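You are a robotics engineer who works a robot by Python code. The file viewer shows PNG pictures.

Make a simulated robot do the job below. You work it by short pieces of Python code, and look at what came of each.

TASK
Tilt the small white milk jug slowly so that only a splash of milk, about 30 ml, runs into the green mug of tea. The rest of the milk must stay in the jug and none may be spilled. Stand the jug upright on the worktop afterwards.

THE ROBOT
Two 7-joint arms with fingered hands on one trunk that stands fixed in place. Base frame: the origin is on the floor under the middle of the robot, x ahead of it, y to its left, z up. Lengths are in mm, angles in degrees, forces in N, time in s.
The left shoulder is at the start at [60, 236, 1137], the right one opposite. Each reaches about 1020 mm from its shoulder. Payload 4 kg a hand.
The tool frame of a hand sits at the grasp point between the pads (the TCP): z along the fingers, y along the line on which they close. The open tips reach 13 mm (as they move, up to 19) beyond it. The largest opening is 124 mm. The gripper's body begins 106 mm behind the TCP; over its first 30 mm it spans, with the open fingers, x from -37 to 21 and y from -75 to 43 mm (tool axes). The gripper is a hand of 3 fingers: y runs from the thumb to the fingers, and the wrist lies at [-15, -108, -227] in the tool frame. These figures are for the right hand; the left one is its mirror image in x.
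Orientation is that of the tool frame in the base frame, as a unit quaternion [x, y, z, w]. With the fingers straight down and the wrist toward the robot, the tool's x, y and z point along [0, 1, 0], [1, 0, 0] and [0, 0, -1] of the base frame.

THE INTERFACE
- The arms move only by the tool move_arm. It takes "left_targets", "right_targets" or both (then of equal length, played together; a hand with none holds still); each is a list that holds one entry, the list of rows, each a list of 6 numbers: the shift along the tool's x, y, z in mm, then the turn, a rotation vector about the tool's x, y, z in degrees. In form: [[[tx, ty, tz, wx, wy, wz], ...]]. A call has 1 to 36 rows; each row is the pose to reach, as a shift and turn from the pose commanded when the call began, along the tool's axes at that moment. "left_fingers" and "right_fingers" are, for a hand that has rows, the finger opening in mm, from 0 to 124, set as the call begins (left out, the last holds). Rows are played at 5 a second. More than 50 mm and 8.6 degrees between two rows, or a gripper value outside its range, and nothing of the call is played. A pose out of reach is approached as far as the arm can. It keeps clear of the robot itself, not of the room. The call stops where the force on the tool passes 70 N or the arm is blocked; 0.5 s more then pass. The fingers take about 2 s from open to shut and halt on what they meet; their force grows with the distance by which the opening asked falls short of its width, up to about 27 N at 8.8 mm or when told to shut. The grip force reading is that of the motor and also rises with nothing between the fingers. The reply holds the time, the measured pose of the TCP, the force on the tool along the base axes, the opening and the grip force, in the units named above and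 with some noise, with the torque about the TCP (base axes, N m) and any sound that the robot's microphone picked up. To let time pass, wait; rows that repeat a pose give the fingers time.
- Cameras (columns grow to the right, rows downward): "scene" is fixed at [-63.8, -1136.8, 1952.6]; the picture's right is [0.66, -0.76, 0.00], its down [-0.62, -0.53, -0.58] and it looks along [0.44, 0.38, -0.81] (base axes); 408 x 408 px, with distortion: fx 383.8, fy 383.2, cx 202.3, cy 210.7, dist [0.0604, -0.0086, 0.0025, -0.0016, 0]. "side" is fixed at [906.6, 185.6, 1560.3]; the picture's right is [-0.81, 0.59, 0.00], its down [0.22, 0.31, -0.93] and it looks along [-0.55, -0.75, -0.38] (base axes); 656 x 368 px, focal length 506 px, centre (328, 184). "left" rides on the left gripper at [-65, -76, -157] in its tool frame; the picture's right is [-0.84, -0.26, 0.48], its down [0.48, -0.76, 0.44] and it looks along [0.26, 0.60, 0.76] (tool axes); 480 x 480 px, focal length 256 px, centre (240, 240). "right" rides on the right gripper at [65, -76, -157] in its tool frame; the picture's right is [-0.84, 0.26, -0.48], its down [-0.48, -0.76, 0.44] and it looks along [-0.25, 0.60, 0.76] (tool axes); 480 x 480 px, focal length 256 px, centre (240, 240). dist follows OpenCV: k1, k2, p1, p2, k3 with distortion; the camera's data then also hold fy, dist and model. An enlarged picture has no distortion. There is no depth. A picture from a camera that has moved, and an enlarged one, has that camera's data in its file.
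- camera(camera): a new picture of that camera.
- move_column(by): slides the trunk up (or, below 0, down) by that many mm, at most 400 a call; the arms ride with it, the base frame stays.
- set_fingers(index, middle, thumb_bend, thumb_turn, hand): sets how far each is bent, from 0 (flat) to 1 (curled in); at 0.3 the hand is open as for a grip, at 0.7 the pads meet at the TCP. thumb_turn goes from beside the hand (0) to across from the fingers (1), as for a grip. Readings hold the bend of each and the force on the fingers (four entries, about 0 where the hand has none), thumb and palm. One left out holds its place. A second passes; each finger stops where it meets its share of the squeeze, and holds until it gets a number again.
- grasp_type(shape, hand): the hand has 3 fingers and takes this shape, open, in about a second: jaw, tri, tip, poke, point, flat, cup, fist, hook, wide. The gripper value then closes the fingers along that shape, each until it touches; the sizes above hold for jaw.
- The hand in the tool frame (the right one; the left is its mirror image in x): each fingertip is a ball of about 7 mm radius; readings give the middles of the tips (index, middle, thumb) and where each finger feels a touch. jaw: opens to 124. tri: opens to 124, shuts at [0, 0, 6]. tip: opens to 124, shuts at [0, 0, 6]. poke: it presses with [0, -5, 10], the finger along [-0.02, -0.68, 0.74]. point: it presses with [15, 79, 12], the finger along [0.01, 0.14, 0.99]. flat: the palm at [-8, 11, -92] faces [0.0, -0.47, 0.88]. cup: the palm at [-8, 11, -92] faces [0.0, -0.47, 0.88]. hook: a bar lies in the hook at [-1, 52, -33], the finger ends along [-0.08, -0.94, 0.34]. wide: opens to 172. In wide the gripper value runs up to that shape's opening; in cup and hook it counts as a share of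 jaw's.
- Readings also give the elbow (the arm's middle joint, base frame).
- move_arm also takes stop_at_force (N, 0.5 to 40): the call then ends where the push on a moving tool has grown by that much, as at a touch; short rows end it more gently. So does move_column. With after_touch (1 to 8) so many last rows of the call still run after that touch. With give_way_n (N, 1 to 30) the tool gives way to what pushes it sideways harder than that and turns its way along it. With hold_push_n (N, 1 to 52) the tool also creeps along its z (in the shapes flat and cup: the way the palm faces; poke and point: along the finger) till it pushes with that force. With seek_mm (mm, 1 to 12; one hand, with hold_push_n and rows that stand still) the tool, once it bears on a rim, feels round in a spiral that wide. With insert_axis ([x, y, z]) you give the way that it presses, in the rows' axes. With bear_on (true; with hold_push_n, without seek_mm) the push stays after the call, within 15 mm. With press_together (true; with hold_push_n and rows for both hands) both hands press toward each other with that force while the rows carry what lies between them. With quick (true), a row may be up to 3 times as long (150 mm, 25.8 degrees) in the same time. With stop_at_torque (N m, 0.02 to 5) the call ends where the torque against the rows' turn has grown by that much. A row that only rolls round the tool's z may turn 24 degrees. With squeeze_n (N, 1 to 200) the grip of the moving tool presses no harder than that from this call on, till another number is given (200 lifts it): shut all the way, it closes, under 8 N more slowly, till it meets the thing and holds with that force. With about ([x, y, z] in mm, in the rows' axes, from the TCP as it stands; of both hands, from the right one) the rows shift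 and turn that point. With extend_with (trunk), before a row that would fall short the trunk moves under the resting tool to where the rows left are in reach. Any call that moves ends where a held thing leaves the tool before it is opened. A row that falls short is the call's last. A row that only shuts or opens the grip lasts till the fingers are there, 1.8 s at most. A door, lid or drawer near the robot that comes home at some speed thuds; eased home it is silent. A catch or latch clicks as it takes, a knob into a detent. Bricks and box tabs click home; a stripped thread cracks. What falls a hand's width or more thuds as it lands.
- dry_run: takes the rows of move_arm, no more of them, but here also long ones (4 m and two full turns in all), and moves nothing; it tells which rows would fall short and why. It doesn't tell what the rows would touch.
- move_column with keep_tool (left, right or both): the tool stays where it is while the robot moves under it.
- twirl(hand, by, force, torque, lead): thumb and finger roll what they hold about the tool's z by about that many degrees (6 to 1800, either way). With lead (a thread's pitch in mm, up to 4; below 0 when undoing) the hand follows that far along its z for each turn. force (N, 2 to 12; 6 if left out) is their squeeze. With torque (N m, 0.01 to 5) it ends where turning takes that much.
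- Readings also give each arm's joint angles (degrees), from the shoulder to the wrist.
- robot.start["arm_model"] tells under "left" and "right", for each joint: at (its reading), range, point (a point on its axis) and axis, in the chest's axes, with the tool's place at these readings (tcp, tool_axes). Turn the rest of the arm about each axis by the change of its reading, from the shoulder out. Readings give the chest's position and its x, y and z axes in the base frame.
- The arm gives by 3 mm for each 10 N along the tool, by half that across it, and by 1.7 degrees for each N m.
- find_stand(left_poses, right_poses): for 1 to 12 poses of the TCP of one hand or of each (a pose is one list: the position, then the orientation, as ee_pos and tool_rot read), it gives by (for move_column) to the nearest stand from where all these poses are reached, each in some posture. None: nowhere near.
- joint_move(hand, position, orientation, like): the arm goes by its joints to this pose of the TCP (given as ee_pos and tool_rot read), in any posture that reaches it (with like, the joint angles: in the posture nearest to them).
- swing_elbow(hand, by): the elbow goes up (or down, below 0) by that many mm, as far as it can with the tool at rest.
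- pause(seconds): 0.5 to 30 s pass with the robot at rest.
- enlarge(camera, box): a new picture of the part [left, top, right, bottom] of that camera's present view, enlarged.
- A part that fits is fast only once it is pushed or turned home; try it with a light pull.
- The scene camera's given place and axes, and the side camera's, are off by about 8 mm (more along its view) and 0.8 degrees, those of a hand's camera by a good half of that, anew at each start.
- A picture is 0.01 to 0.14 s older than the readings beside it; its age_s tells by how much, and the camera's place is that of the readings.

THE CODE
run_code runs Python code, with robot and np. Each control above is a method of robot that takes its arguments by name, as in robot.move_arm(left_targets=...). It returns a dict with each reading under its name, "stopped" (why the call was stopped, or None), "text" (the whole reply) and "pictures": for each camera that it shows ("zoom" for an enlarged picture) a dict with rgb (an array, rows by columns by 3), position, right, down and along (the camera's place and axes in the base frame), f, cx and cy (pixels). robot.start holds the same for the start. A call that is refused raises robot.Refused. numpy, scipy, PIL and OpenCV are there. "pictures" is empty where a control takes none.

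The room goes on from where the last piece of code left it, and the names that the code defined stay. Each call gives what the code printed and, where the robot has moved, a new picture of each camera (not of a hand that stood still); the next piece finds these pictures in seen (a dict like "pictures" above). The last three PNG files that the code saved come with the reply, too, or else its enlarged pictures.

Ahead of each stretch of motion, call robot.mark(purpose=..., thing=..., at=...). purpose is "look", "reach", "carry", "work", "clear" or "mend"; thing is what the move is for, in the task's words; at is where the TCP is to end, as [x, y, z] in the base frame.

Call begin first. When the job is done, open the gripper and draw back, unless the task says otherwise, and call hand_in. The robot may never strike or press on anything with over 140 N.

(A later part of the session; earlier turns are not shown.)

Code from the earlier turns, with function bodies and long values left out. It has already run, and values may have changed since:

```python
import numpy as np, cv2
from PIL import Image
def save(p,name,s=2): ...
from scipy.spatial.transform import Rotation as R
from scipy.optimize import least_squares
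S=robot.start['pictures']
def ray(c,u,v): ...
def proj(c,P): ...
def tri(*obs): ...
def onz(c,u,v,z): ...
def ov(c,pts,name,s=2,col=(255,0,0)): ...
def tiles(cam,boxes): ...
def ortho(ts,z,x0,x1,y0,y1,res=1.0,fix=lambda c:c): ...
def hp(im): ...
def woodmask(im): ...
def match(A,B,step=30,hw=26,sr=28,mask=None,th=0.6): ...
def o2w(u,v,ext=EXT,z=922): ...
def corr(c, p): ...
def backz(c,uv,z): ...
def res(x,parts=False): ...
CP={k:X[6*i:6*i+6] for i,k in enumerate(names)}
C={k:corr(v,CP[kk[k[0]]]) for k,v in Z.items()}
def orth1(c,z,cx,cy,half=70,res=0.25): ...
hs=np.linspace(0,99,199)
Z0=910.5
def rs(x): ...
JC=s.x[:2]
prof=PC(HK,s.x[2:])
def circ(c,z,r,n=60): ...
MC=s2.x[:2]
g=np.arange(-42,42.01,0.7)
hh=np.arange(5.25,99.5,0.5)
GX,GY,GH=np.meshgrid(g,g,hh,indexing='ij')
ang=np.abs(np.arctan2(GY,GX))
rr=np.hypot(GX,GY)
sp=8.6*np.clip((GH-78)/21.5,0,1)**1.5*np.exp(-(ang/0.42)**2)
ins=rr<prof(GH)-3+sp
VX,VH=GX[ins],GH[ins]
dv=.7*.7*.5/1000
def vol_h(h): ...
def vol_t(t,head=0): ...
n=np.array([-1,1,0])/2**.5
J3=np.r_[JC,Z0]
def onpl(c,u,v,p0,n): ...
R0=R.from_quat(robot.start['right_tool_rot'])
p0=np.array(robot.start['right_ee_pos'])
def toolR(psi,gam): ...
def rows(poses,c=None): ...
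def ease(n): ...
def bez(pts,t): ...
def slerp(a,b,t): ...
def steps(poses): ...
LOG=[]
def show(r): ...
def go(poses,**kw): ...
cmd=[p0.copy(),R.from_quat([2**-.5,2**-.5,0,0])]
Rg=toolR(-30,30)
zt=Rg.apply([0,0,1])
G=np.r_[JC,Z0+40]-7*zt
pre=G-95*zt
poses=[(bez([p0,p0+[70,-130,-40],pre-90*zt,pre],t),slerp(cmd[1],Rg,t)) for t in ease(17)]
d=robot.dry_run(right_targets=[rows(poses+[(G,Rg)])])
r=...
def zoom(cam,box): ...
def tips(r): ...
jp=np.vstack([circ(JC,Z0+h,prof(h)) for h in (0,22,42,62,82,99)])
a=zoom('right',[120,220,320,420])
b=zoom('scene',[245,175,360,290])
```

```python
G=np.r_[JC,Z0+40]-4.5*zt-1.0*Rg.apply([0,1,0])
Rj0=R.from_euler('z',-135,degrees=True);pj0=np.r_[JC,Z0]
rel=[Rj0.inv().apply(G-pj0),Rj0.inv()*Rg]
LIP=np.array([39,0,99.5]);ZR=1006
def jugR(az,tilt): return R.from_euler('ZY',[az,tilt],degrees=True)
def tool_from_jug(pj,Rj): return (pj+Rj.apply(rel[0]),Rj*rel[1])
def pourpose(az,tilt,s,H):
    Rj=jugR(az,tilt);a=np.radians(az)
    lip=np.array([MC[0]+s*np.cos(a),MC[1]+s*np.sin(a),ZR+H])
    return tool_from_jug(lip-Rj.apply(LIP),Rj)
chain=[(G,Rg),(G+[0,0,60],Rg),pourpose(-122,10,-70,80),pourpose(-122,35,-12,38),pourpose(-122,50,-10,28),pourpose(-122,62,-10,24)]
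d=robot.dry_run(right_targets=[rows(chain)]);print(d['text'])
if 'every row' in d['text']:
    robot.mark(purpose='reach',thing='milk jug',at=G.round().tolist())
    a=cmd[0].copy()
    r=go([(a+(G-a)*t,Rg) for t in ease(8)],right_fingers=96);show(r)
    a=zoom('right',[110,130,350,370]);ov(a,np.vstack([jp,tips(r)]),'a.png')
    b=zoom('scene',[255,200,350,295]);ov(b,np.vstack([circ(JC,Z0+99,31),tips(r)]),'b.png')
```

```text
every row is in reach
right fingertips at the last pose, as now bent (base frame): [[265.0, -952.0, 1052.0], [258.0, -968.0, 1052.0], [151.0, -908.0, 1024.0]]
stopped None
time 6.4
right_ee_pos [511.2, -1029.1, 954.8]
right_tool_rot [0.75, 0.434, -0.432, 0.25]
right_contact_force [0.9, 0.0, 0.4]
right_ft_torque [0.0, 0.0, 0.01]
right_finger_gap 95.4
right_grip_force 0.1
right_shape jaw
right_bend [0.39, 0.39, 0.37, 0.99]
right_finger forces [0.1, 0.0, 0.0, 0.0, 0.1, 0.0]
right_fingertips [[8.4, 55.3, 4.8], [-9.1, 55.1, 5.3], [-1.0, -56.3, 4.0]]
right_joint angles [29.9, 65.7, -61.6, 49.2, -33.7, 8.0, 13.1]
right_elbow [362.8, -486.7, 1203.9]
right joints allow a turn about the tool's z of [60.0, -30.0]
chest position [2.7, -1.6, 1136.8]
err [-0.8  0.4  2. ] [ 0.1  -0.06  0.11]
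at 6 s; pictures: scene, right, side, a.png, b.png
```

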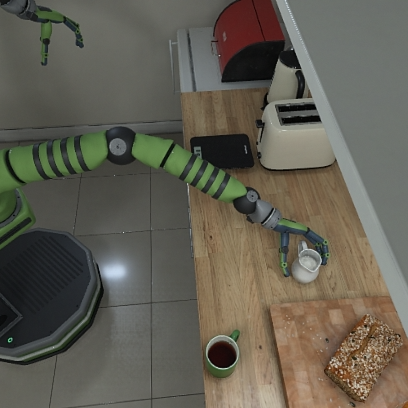

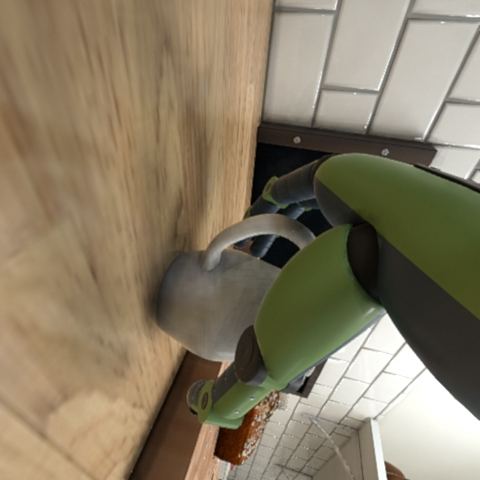

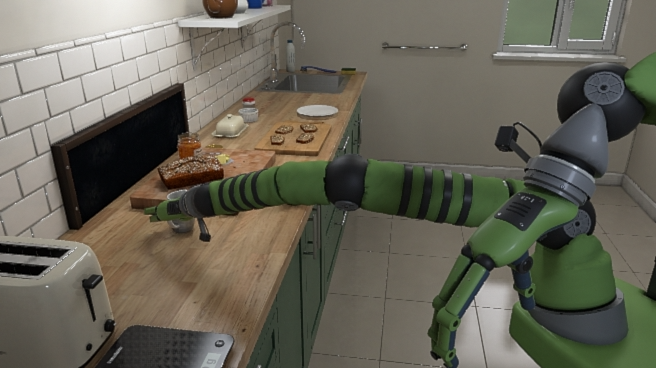

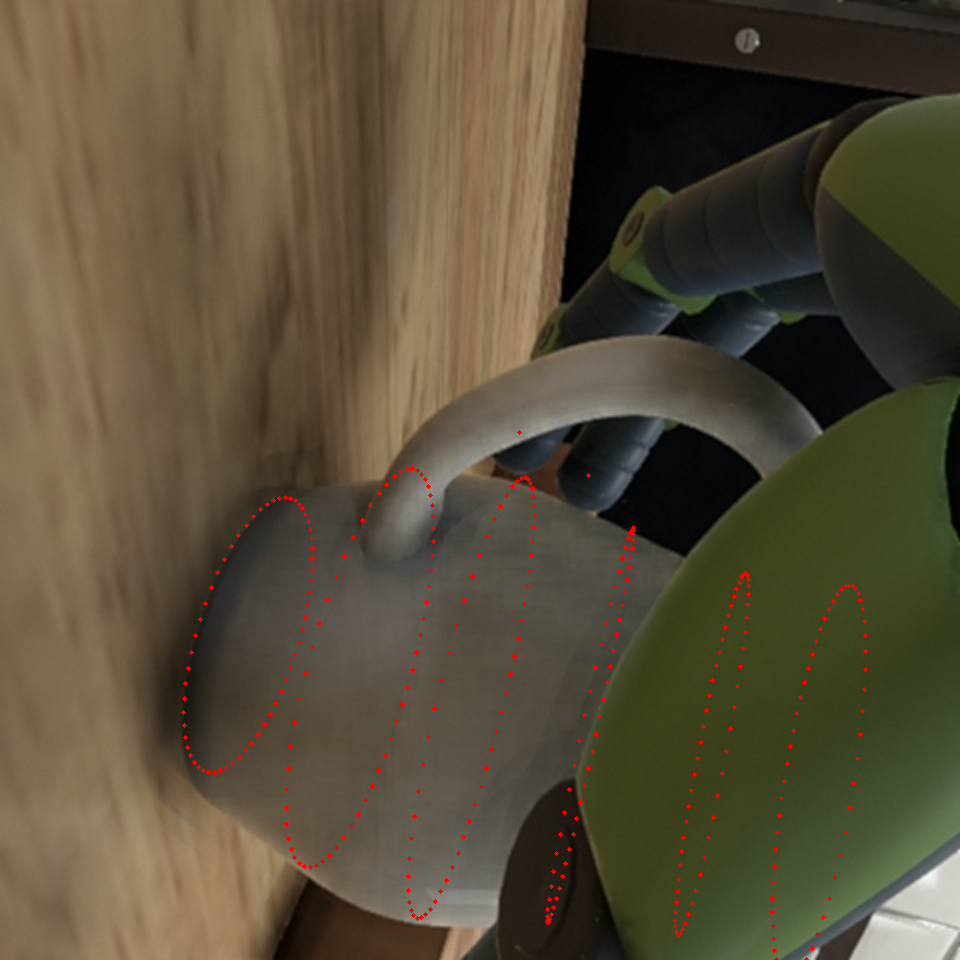

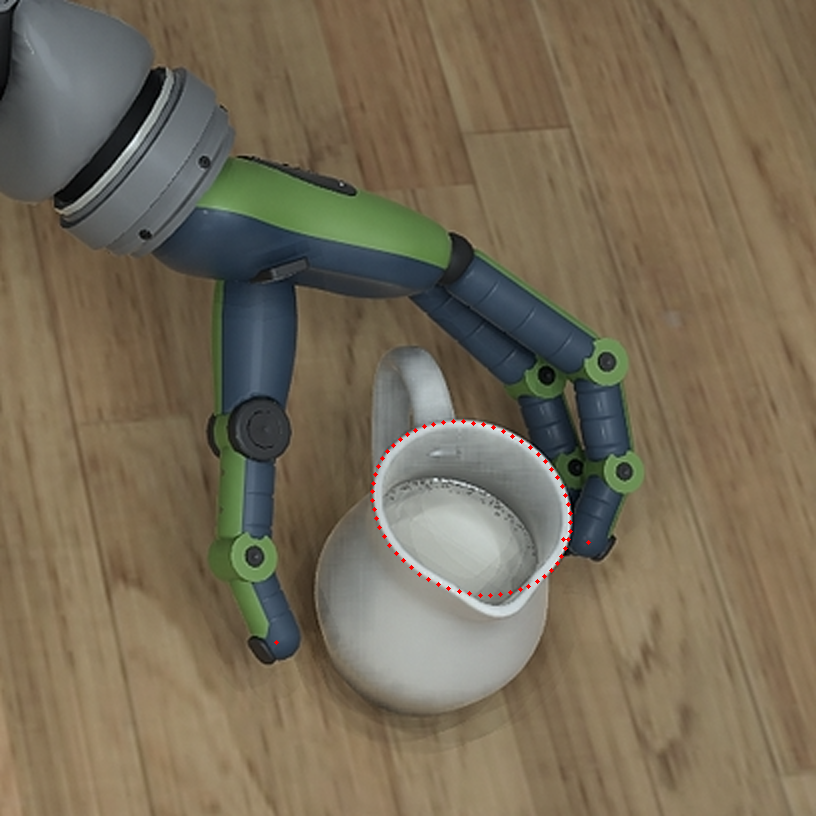

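```python
G=G+2.5*zt+np.array([0,0,-2.0])
robot.mark(purpose='reach',thing='milk jug',at=G.round().tolist())
r=go([(G,Rg)],right_fingers=85)
r=go([(G,Rg)],right_fingers=0);show(r);print(r['text'][-700:])
a=zoom('right',[110,130,350,370]);ov(a,np.vstack([jp,tips(r)]),'a.png')
b=zoom('scene',[255,200,350,295]);ov(b,np.vstack([circ(JC,Z0+99,31),tips(r)]),'b.png')
```

```text
stopped None
time 8.3
right_ee_pos [509.3, -1031.6, 951.1]
right_tool_rot [0.75, 0.434, -0.433, 0.25]
right_contact_force [-0.1, -0.1, 0.6]
right_mean force [0.12, 0.28, 0.14]
right_ft_torque [-0.01, -0.02, -0.02]
right_finger_gap 82.1
right_grip_force 27.1
right_shape jaw
right_bend [0.46, 0.47, 0.42, 0.99]
right_finger forces [17.2, 8.3, 0.0, 0.0, 25.7, 0.0]
right_fingertips [[7.6, 42.9, 4.7], [-10.0, 42.8, 4.3], [-0.1, -46.6, 5.9]]
right_touch [[8.5, 39.9, 4.1], [-8.9, 38.5, 4.4], [2.0, -26.7, -15.1]]
right_joint angles [30.3, 66.1, -61.9, 49.0, -33.6, 7.6, 13.4]
right_elbow [360.6, -489.4, 1197.6]
right joints allow a turn about the tool's z of [60.0, -30.0]
chest position [2.6, -1.5, 1136.8]
err [-1.6 -0.3  1.6] [0.05 0.03 0.09]
ight_mean force: [0.12, 0.28, 0.14]
right_ft_torque: [-0.01, -0.02, -0.02]
right_finger_gap: 82.1
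right_grip_force: 27.1
right_shape: jaw
right_bend: [0.46, 0.47, 0.42, 0.99]
right_finger forces: [17.2, 8.3, 0.0, 0.0, 25.7, 0.0]
right_fingertips: [[7.6, 42.9, 4.7], [-10.0, 42.8, 4.3], [-0.1, -46.6, 5.9]]
right_touch: [[8.5, 39.9, 4.1], [-8.9, 38.5, 4.4], [2.0, -26.7, -15.1]]
right_joint angles: [30.3, 66.1, -61.9, 49.0, -33.6, 7.6, 13.4]
right_elbow: [360.6, -489.4, 1197.6]
right joints allow a turn about the tool's z of: [60.0, -30.0]
trunk travel left (down, up): [-500.0, 90.0]
chest position: [2.6, -1.5, 1136.8]
chest axes: [[1.0, 0.0, -0.0019], [0.0, 1.0, 0.0016], [0.0019, -0.0016, 1.0]]
at 8 s; pictures: scene, right, side, a.png, b.png
```

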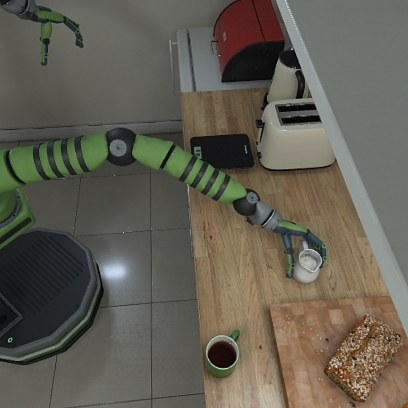

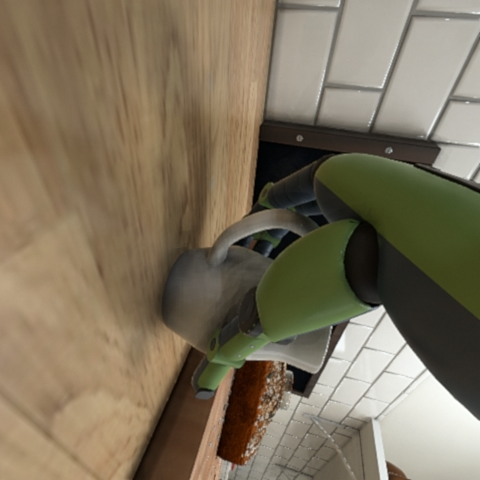

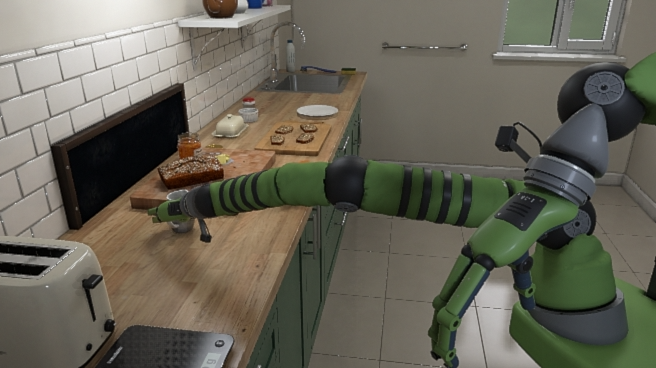

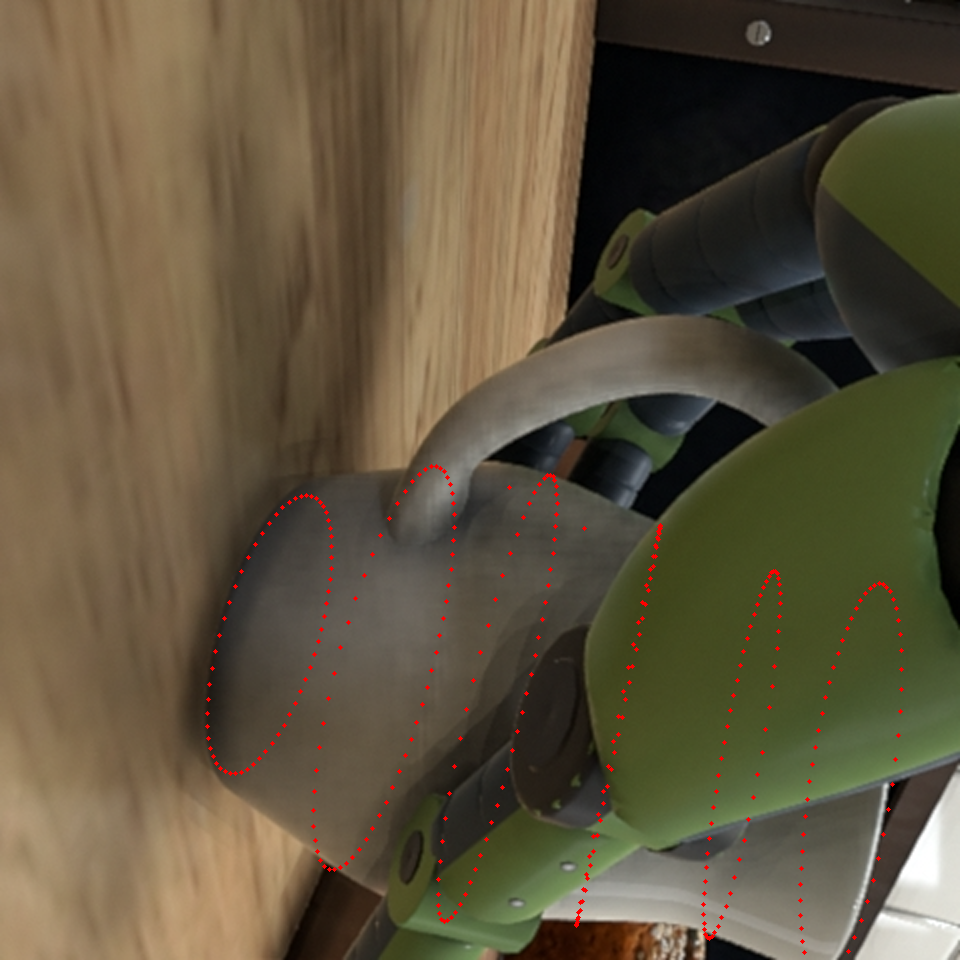

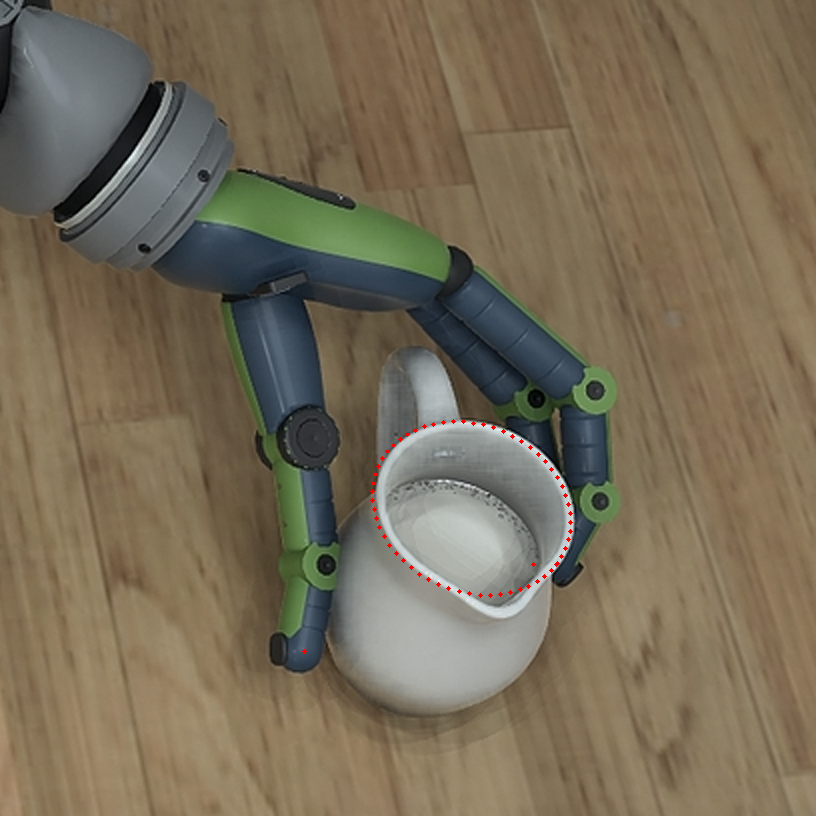

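```python
MB=[189,320,257,388]
ref=[zoom('scene',MB) for i in range(4)]
handref=zoom('right',[110,130,350,370])
rg=r
rel=[Rj0.inv().apply(G-(pj0+0.8*Rg.apply([0,1,0]))),Rj0.inv()*Rg]
L1=G+[-12,10,55]
robot.mark(purpose='carry',thing='milk jug',at=L1.round().tolist())
r=go([(bez([G,G+[0,0,35],L1],t),Rg) for t in ease(7)]+[(L1,Rg)]*4);show(r)
a=zoom('right',[110,130,350,370]);Image.fromarray(np.hstack([handref['rgb'],a['rgb']])).save('a.png')
def jug_from_tool(r):
    Rt=R.from_quat(r['right_tool_rot']);Rj=Rt*rel[1].inv();return np.array(r['right_ee_pos'])-Rj.apply(rel[0]),Rj
def jugpts(pj,Rj,hs=(0,42,99)): return pj+Rj.apply(np.vstack([circ((0,0),h,prof(h)) for h in hs]+[LIP[None]]))
pj,Rj=jug_from_tool(r)
c=proj(corr(S['scene'],CP['scene']),pj+[0,0,60])[0]
b=zoom('scene',[c[0]-40,c[1]-45,c[0]+40,c[1]+35]);ov(b,np.vstack([jugpts(pj,Rj),tips(r)]),'b.png')
```

```text
stopped None
time 10.6
right_ee_pos [498.1, -1020.7, 1007.4]
right_tool_rot [0.75, 0.434, -0.431, 0.25]
right_contact_force [0.1, 0.7, -4.4]
right_mean force [-0.38, 0.03, -4.15]
right_ft_torque [0.1, -0.09, 0.0]
right_finger_gap 10.3
right_grip_force 27.2
right_shape jaw
right_bend [0.71, 0.64, 0.74, 1.0]
right_finger forces [7.8, 13.9, 0.1, 0.0, 27.7, 0.0]
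right_fingertips [[5.3, 4.8, 1.6], [-9.7, 15.6, 5.7], [0.8, -7.3, 8.7]]
right_touch [[9.9, 18.2, -14.4], [-8.3, 12.3, 6.1], [-1.6, -3.7, 8.4]]
right_joint angles [25.9, 58.8, -61.6, 56.8, -35.2, 6.4, 10.1]
right_elbow [362.5, -470.9, 1251.7]
right joints allow a turn about the tool's z of [80.0, -40.0]
chest position [2.6, -2.4, 1137.1]
err [-0.8  0.6  2.9] [ 0.15 -0.14  0.14]
at 11 s; pictures: scene, right, side, a.png, b.png
```

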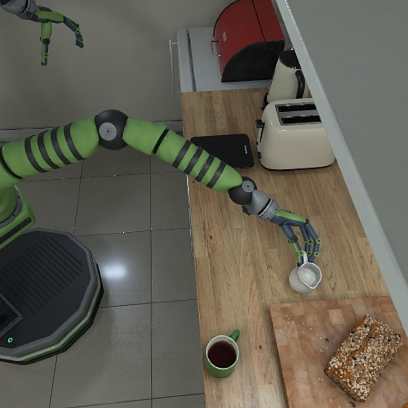

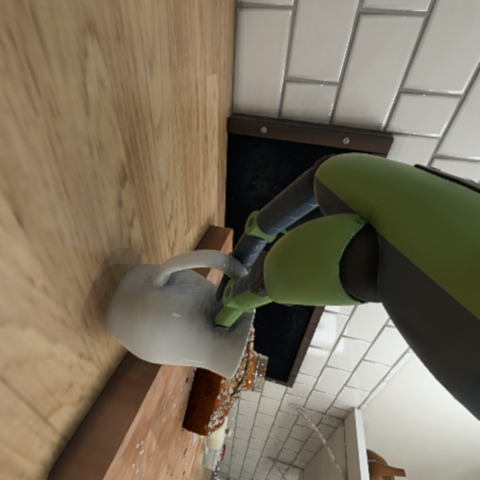

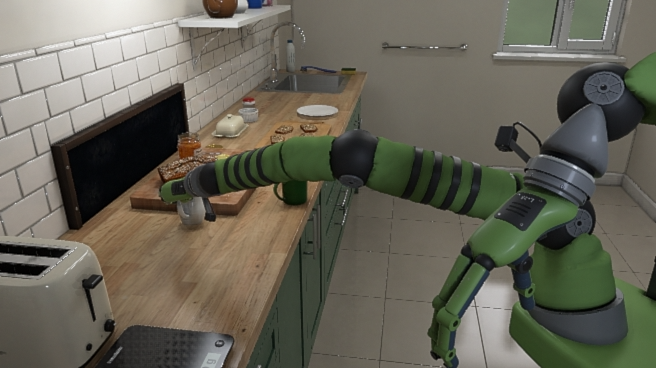

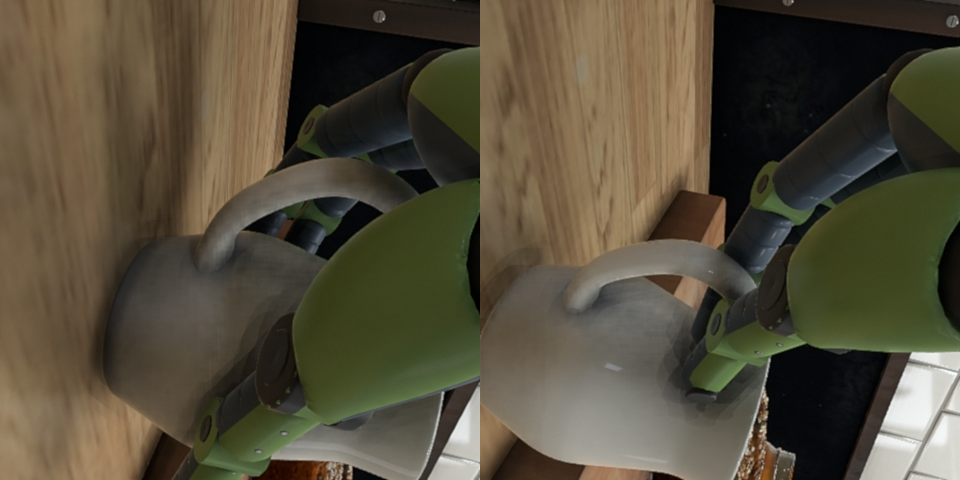

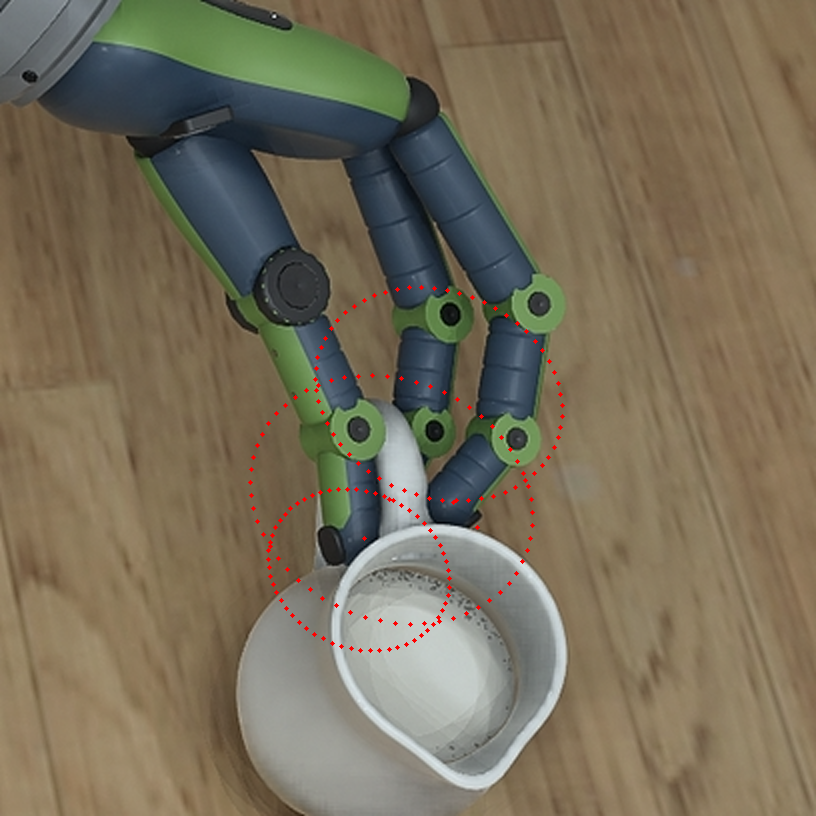

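```python
print(r['text'])
A1=zoom('scene',[272,236,340,304]);A2=zoom('side',[140,180,240,236]);A3=zoom('right',[90,220,280,410])
save(A1,'a.png');save(A2,'b.png');save(A3,'c.png')
```

```text
time: 10.6
left_ee_pos: [518.2, -58.5, 1220.3]
left_tool_rot: [0.707, 0.707, -0.001, -0.001]
left_contact_force: [0.3, 1.0, -0.1]
left_mean force: [-0.16, -0.06, 0.0]
left_ft_torque: [0.02, 0.0, 0.0]
left_finger_gap: 123.3
left_grip_force: 0.1
left_shape: jaw
left_bend: [0.3, 0.3, 0.3, 0.98]
left_finger forces: [0.1, 0.0, 0.0, 0.1, 0.0, 0.1]
left_fingertips: [[-8.0, 68.6, 4.8], [8.6, 68.9, 5.4], [-0.2, -69.3, 1.9]]
left_joint angles: [-46.0, 19.7, 0.9, 102.4, -50.5, 54.8, 69.3]
left_elbow: [177.2, 247.5, 1519.4]
right_ee_pos: [498.1, -1020.7, 1007.4]
right_tool_rot: [0.75, 0.434, -0.431, 0.25]
right_contact_force: [0.1, 0.7, -4.4]
right_mean force: [-0.38, 0.03, -4.15]
right_ft_torque: [0.1, -0.09, 0.0]
right_finger_gap: 10.3
right_grip_force: 27.2
right_shape: jaw
right_bend: [0.71, 0.64, 0.74, 1.0]
right_finger forces: [7.8, 13.9, 0.1, 0.0, 27.7, 0.0]
right_fingertips: [[5.3, 4.8, 1.6], [-9.7, 15.6, 5.7], [0.8, -7.3, 8.7]]
right_touch: [[9.9, 18.2, -14.4], [-8.3, 12.3, 6.1], [-1.6, -3.7, 8.4]]
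right_joint angles: [25.9, 58.8, -61.6, 56.8, -35.2, 6.4, 10.1]
right_elbow: [362.5, -470.9, 1251.7]
right joints allow a turn about the tool's z of: [80.0, -40.0]
trunk travel left (down, up): [-500.0, 90.0]
chest position: [2.6, -2.4, 1137.1]
chest axes: [[1.0, 0.0, -0.0021], [0.0, 1.0, 0.002], [0.0021, -0.002, 1.0]]
at 11 s; pictures: a.png, b.png, c.png
```

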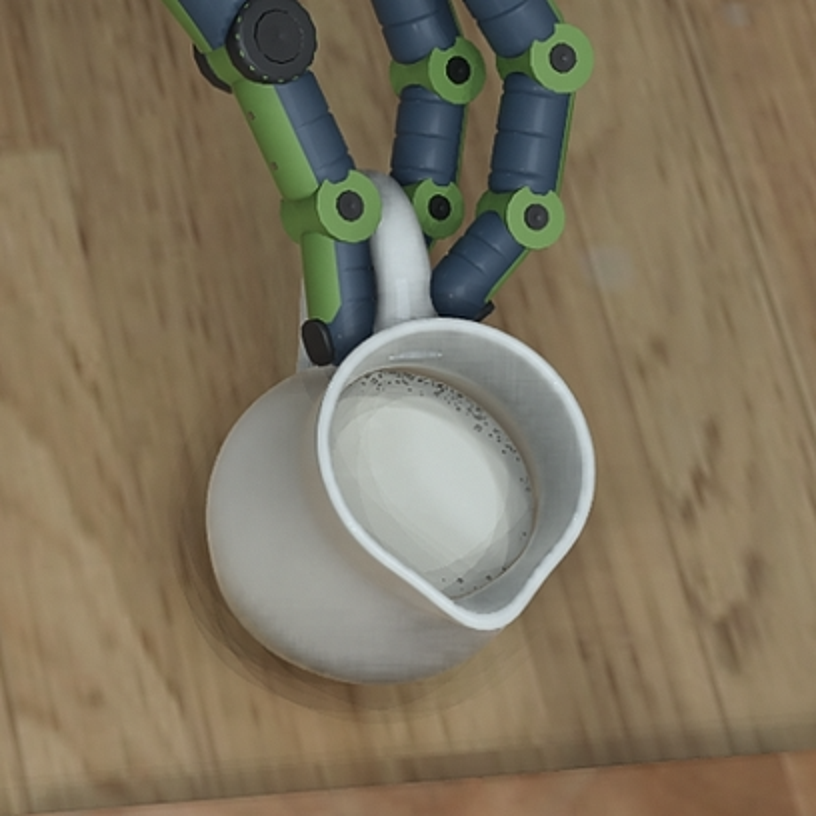

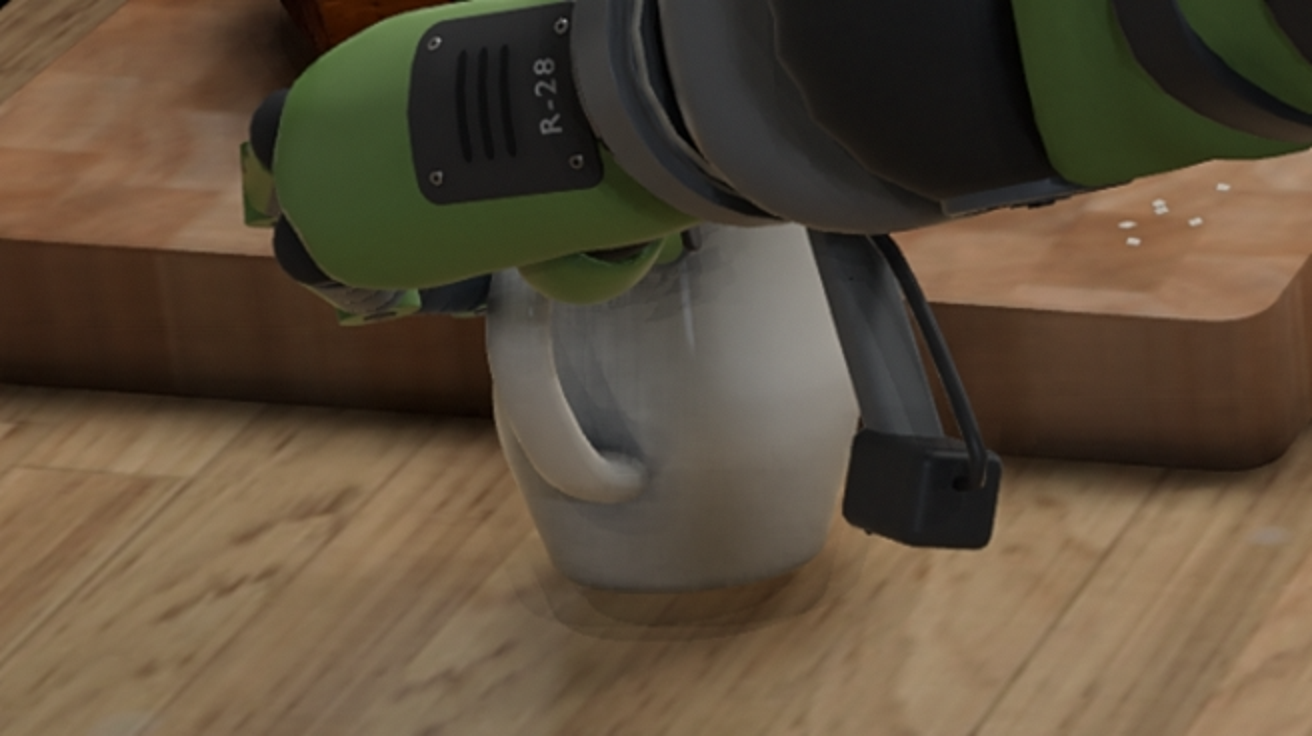

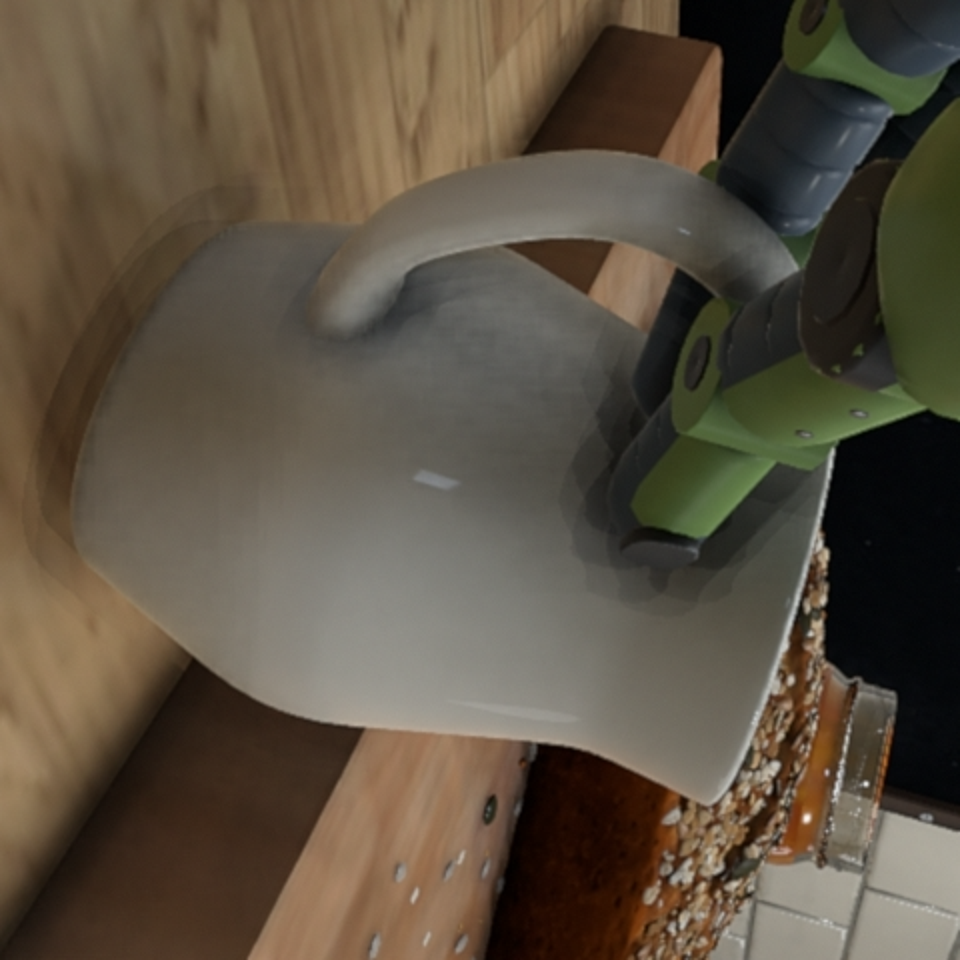

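```python
def sil_res(pj,Rj,rays):
    out=[];f=prof(hs)
    for o,d in rays:
        o2=Rj.inv().apply(o-pj);d2=Rj.inv().apply(d)
        # distance of ray to body: sample along the ray
        t0=-(o2-[0,0,50])@d2;ts=t0+np.linspace(-70,70,561)
        P=o2+np.outer(ts,d2);rad=np.hypot(P[:,0],P[:,1]);hc=np.clip(P[:,2],0,99)
        dr=rad-prof(hc);dz=np.abs(P[:,2]-hc)
        dd=np.where(dz>0,np.hypot(np.maximum(dr,0),dz),np.maximum(dr,np.maximum(-P[:,2],P[:,2]-99)))
        out.append(dd.min())
    return np.array(out)
def rim_res(pj,Rj,rays,rad=29.6):
    out=[]
    for o,d in rays:
        o2=Rj.inv().apply(o-pj);d2=Rj.inv().apply(d);P=o2+d2*(99-o2[2])/d2[2];out.append(np.hypot(*P[:2])-rad)
    return np.array(out)
def pt_res(pj,Rj,Pj,rays): 
    X=pj+Rj.apply(Pj);return np.concatenate([np.cross(X-o,d) for o,d in rays])
def RR(c,pts,s=2): return [ray(c,u/s,v/s) for u,v in pts]
def mkR(x): return R.from_euler('ZYX',x,degrees=True)
silr=RR(A1,[(207,520),(222,440),(262,395),(225,605),(290,663),(370,683),(450,663)])+RR(A2,[(497,415),(520,480),(552,565),(600,587),(700,589),(790,572),(828,535),(852,440),(830,310),(808,230)])+RR(A3,[(235,224),(330,225),(520,252),(620,313),(160,285),(95,410),(74,520),(90,565),(190,660),(290,715),(400,729),(540,741)])
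rimr=RR(A1,[(323,440),(345,372),(390,335),(440,324),(510,346),(565,398),(588,470),(575,525),(338,505)])
tipr=RR(A1,[(487,623)])
def f(x):
    pj,Rj=x[:3],mkR(x[3:]);return np.r_[0.6*sil_res(pj,Rj,silr),rim_res(pj,Rj,rimr),pt_res(pj,Rj,[38.4,0,99.5],tipr)]
s=least_squares(f,[490,-1050,925,-135,15,0],diff_step=None,x_scale=1,loss='soft_l1');print(s.x.round(1),s.fun.round(1))
pj1,Rj1=s.x[:3],mkR(s.x[3:])
Rt=R.from_quat(r['right_tool_rot']);pt=np.array(r['right_ee_pos'])
print('tips in jug',Rj1.inv().apply(tips(r)-pj1).round(1))
print('touch in jug',Rj1.inv().apply(pt+Rt.apply(r['right_touch'])-pj1).round(1))
print('lowest',(pj1+Rj1.apply(circ((0,0),1,27)))[:,2].min()-Z0)
HC=np.array([[-29.3,0,82.6],[-42.3,0,88.6],[-55.8,0,87.4],[-66.5,0,80.5],[-71.4,0,67.6],[-67.8,0,52.9],[-51.9,0,34.8],[-35.9,0,27.6]])
print('handle in tool',Rt.inv().apply(pj1+Rj1.apply(HC)-pt).round(1))
P=np.vstack([jugpts(pj1,Rj1),pj1+Rj1.apply(HC),tips(r)])
ov(A1,P,'a.png');ov(A2,P,'b.png');ov(A3,P,'c.png')
```

```text
[  480.5 -1038.5   917.2  -135.9    11.9    -3.6] [-0.4  0.3 -0.1  0.1  0.  -0.1 -0.4  0.1 -0.6  0.3 -0.6 -0.5 -0.1 -0.4
 -0.5 -2.  -1.5  0.2 -0.4 -0.3 -0.   0.3  0.2  0.3  0.1  0.6  0.5  0.1
  0.2 -0.  -0.4 -0.3  0.  -0.4 -0.   0.2 -0.1  0.4  0.5 -0.7  0.2]
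tips in jug [[-44.5  -1.1  77.4]
 [-39.2  11.5  90.5]
 [-33.3 -10.6  79.5]]
touch in jug [[-64.1   7.3  78. ]
 [-38.4   8.4  89. ]
 [-33.9  -7.   81.9]]
lowest 1.8879746780161213
handle in tool [[ -4.2   1.8  14.2]
 [ -6.1   5.3   0.4]
 [ -1.    9.  -11.6]
 [  8.8  11.9 -19.3]
 [ 22.5  13.1 -19.8]
 [ 35.4  12.1 -12. ]
 [ 48.    7.7   8.1]
 [ 50.1   3.4  25. ]]
at 11 s; pictures: a.png, b.png, c.png
```

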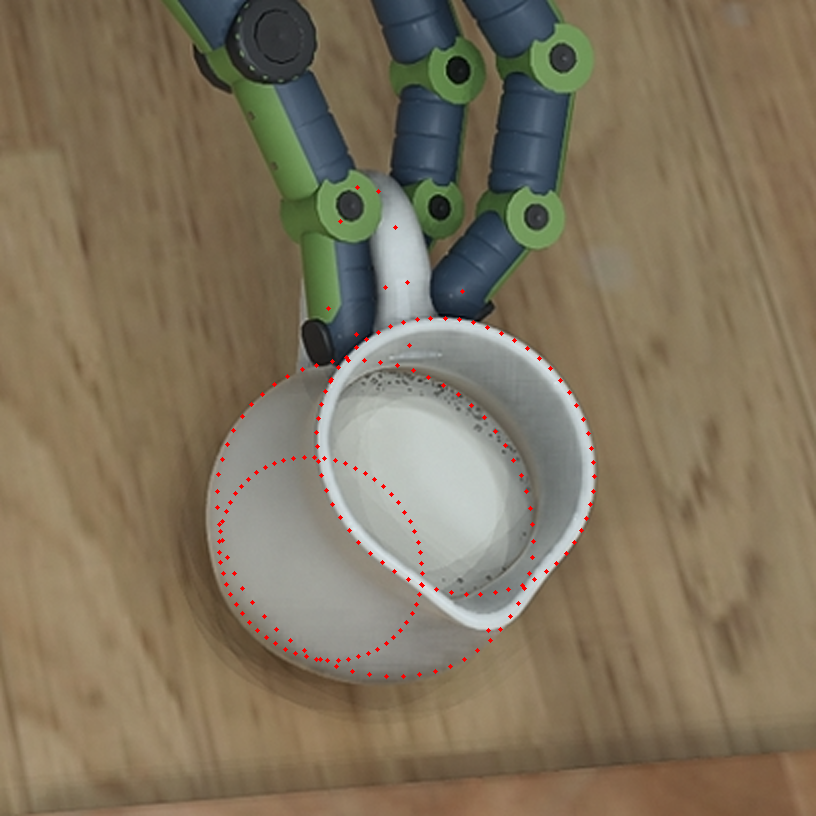

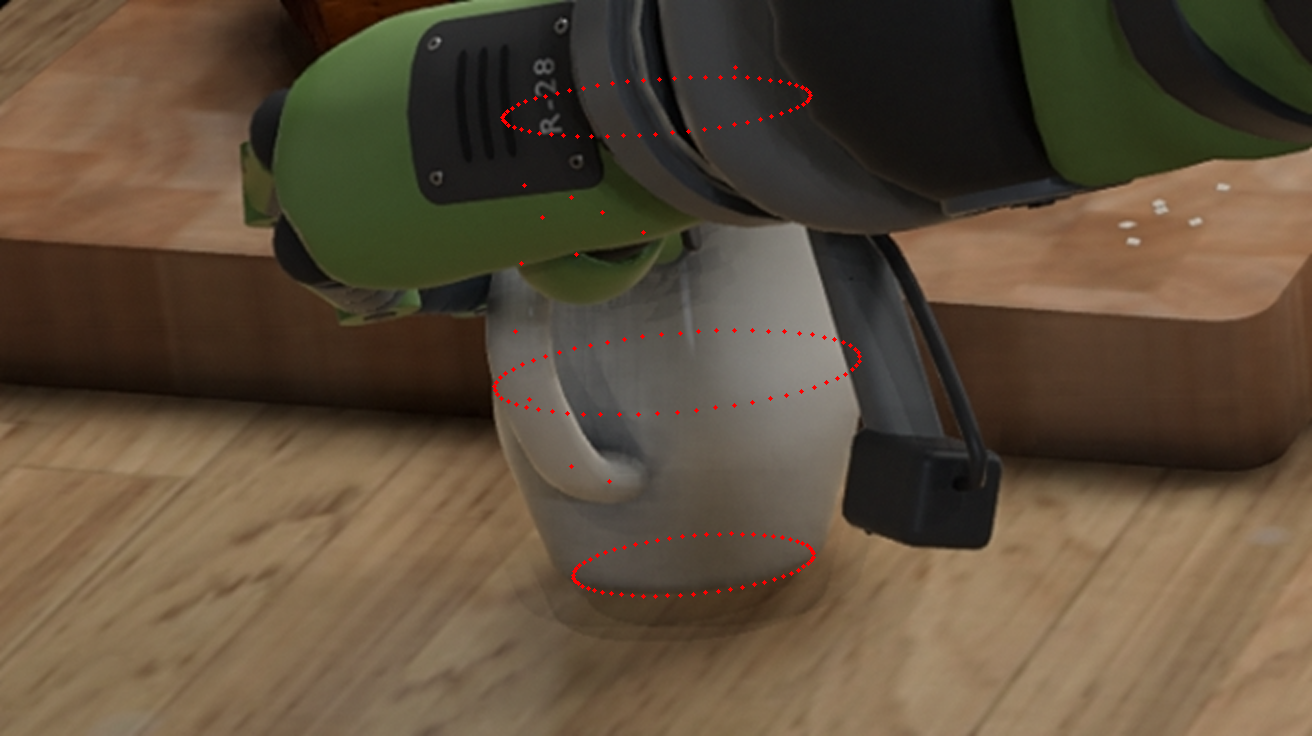

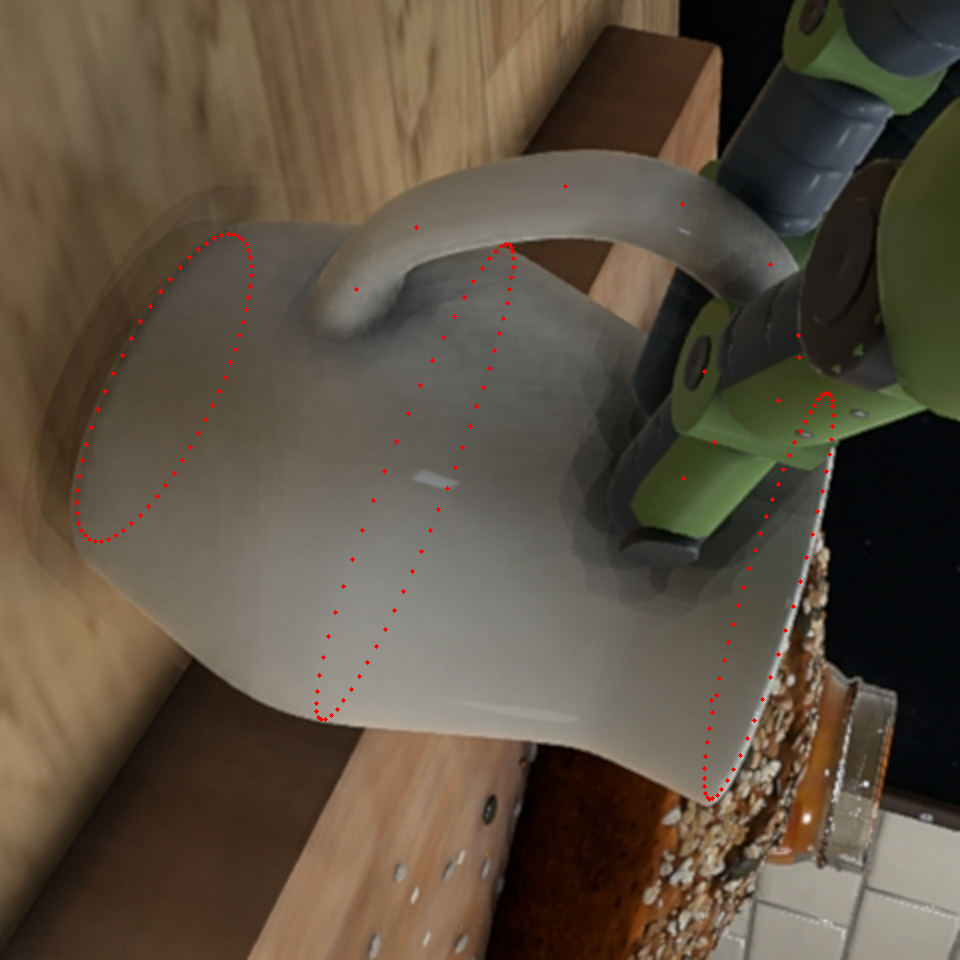

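```python
HB=[90,220,280,410]
h0=A3
L2=cmd[0]+[-6,6,12]
robot.mark(purpose='mend',thing='milk jug',at=L2.round().tolist())
a=cmd[0].copy()
r=go([(a+(L2-a)*t,Rg) for t in ease(4)]);show(r)
h1=zoom('right',HB)
r=robot.pause(seconds=3);show(r)
h2=zoom('right',HB)
def gray(c): return cv2.cvtColor(c['rgb'],cv2.COLOR_RGB2GRAY)
Image.fromarray(np.hstack([np.dstack([gray(h0),gray(h1),gray(h1)]),np.dstack([gray(h1),gray(h2),gray(h2)])])).resize((1536,768)).save('a.png')
```

```text
stopped None
time 12.7
right_ee_pos [490.3, -1014.1, 1017.7]
right_tool_rot [0.75, 0.434, -0.431, 0.25]
right_contact_force [0.3, -0.4, -3.7]
right_ft_torque [0.11, -0.08, -0.02]
right_finger_gap 11.1
right_grip_force 27.3
right_shape jaw
right_bend [0.72, 0.65, 0.73, 1.0]
right_finger forces [5.7, 13.8, 0.0, 0.0, 27.3, 0.0]
right_fingertips [[7.1, 2.6, 2.0], [-10.7, 14.3, 5.8], [1.8, -8.5, 8.7]]
right_touch [[10.4, 17.2, -16.2], [-6.8, 11.8, 9.9], [0.1, -4.0, 8.2]]
right_joint angles [23.7, 57.4, -63.3, 60.1, -35.4, 5.0, 10.3]
right_elbow [359.8, -463.7, 1262.5]
right joints allow a turn about the tool's z of [80.0, -50.0]
chest position [2.6, -2.3, 1137.1]
err [-2.6  1.2  1.2] [ 0.15 -0.14  0.14]
stopped None
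time 15.7
right_ee_pos [490.5, -1014.3, 1019.6]
right_tool_rot [0.75, 0.435, -0.432, 0.249]
right_contact_force [-0.5, 0.4, 1.4]
right_mean force [0.17, 0.29, 0.55]
right_ft_torque [-0.02, -0.01, -0.02]
right_finger_gap 1.6
right_grip_force 27.1
right_shape jaw
right_bend [0.71, 0.72, 0.74, 1.0]
right_finger forces [12.2, 12.4, 0.0, 0.1, 11.6, 0.1]
right_fingertips [[8.7, 3.0, 3.1], [-10.0, -0.8, 1.7], [0.2, -3.8, 7.9]]
right_touch [[9.0, 18.2, -17.3], [-5.0, 3.0, 0.6], [3.6, 6.6, -18.9]]
right_joint angles [23.7, 57.6, -63.4, 59.9, -35.4, 5.3, 10.3]
right_elbow [362.6, -465.1, 1266.0]
chest position [2.3, -1.5, 1137.6]
err [-2.4  1.   3.1] [0.23 0.02 0.15]
at 16 s; pictures: scene, right, side, a.png
```

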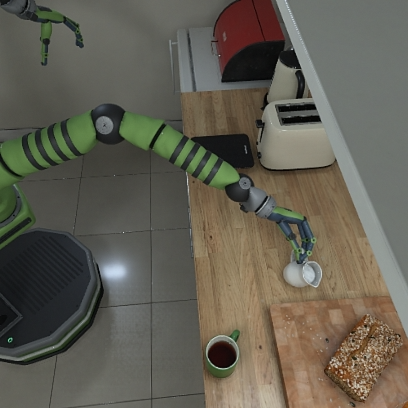

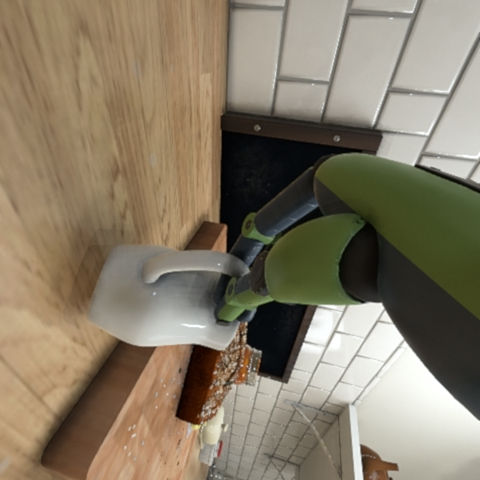

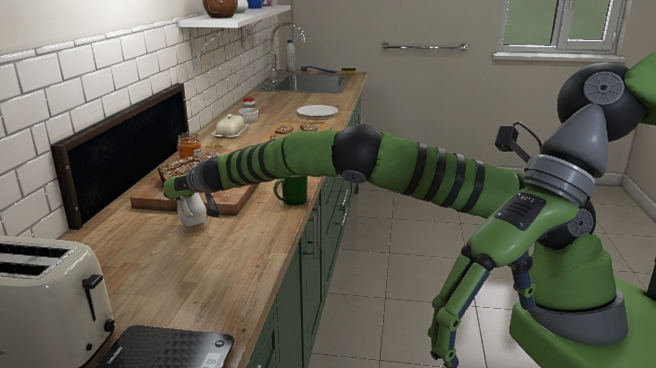

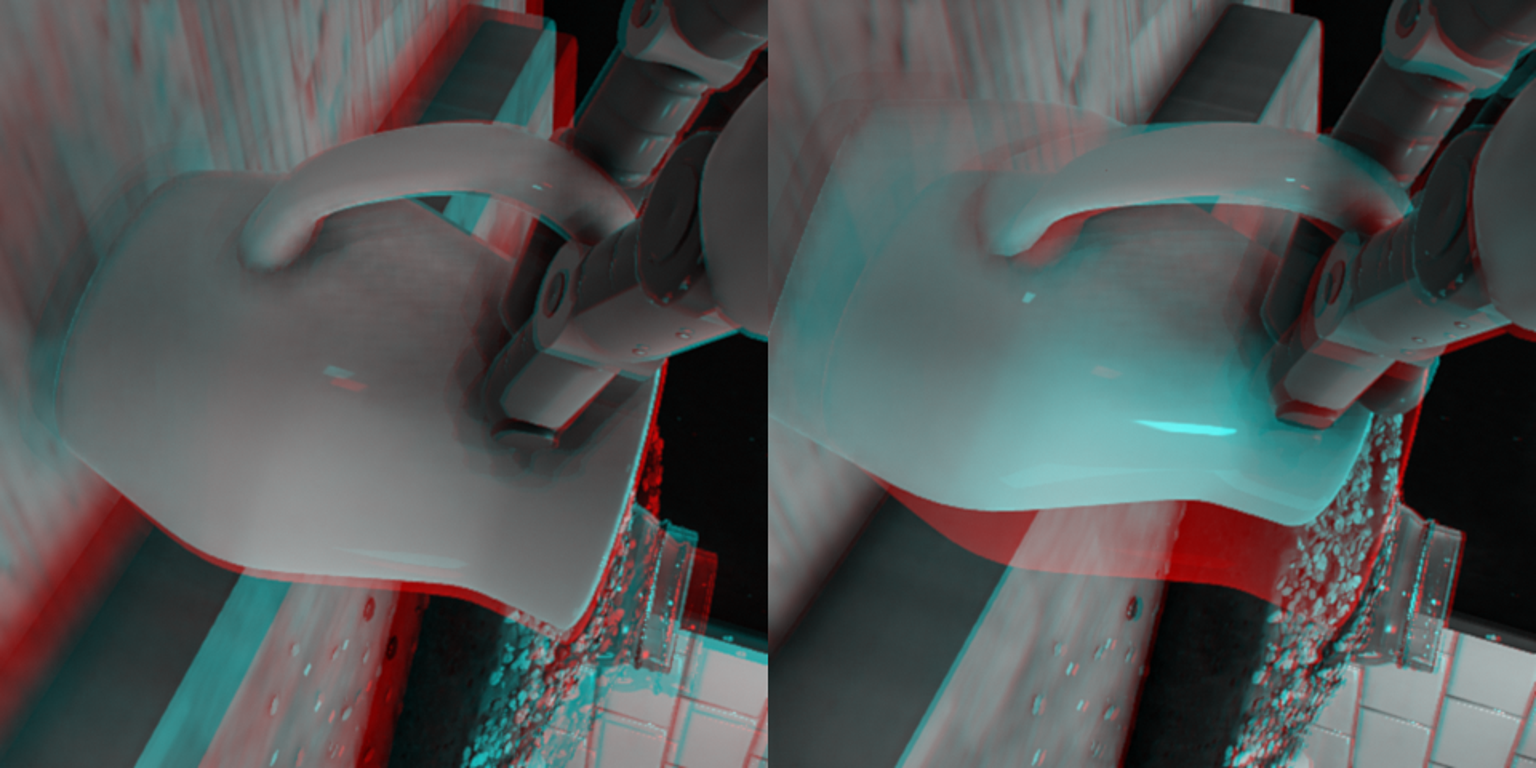

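```python
print(r['text'][-900:]);print([l for l in r['text'].split('\n') if 'sound' in l or 'hear' in l])
A1=zoom('scene',[268,232,336,300]);A2=zoom('side',[140,180,240,236]);A3=zoom('right',[80,200,280,400])
save(A1,'a.png');save(A2,'b.png');save(A3,'c.png')
```

```text
, 4.8], [8.6, 68.9, 5.4], [-0.2, -69.3, 1.9]]
left_joint angles: [-46.0, 19.8, 0.9, 102.3, -50.5, 54.8, 69.3]
left_elbow: [179.7, 244.4, 1518.6]
right_ee_pos: [490.5, -1014.3, 1019.6]
right_tool_rot: [0.75, 0.435, -0.432, 0.249]
right_contact_force: [-0.5, 0.4, 1.4]
right_mean force: [0.17, 0.29, 0.55]
right_ft_torque: [-0.02, -0.01, -0.02]
right_finger_gap: 1.6
right_grip_force: 27.1
right_shape: jaw
right_bend: [0.71, 0.72, 0.74, 1.0]
right_finger forces: [12.2, 12.4, 0.0, 0.1, 11.6, 0.1]
right_fingertips: [[8.7, 3.0, 3.1], [-10.0, -0.8, 1.7], [0.2, -3.8, 7.9]]
right_touch: [[9.0, 18.2, -17.3], [-5.0, 3.0, 0.6], [3.6, 6.6, -18.9]]
right_joint angles: [23.7, 57.6, -63.4, 59.9, -35.4, 5.3, 10.3]
right_elbow: [362.6, -465.1, 1266.0]
trunk travel left (down, up): [-500.0, 90.0]
chest position: [2.3, -1.5, 1137.6]
chest axes: [[1.0, 0.0, -0.0019], [0.0, 1.0, 0.0015], [0.0019, -0.0015, 1.0]]
[]
at 18 s; pictures: a.png, b.png, c.png
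```

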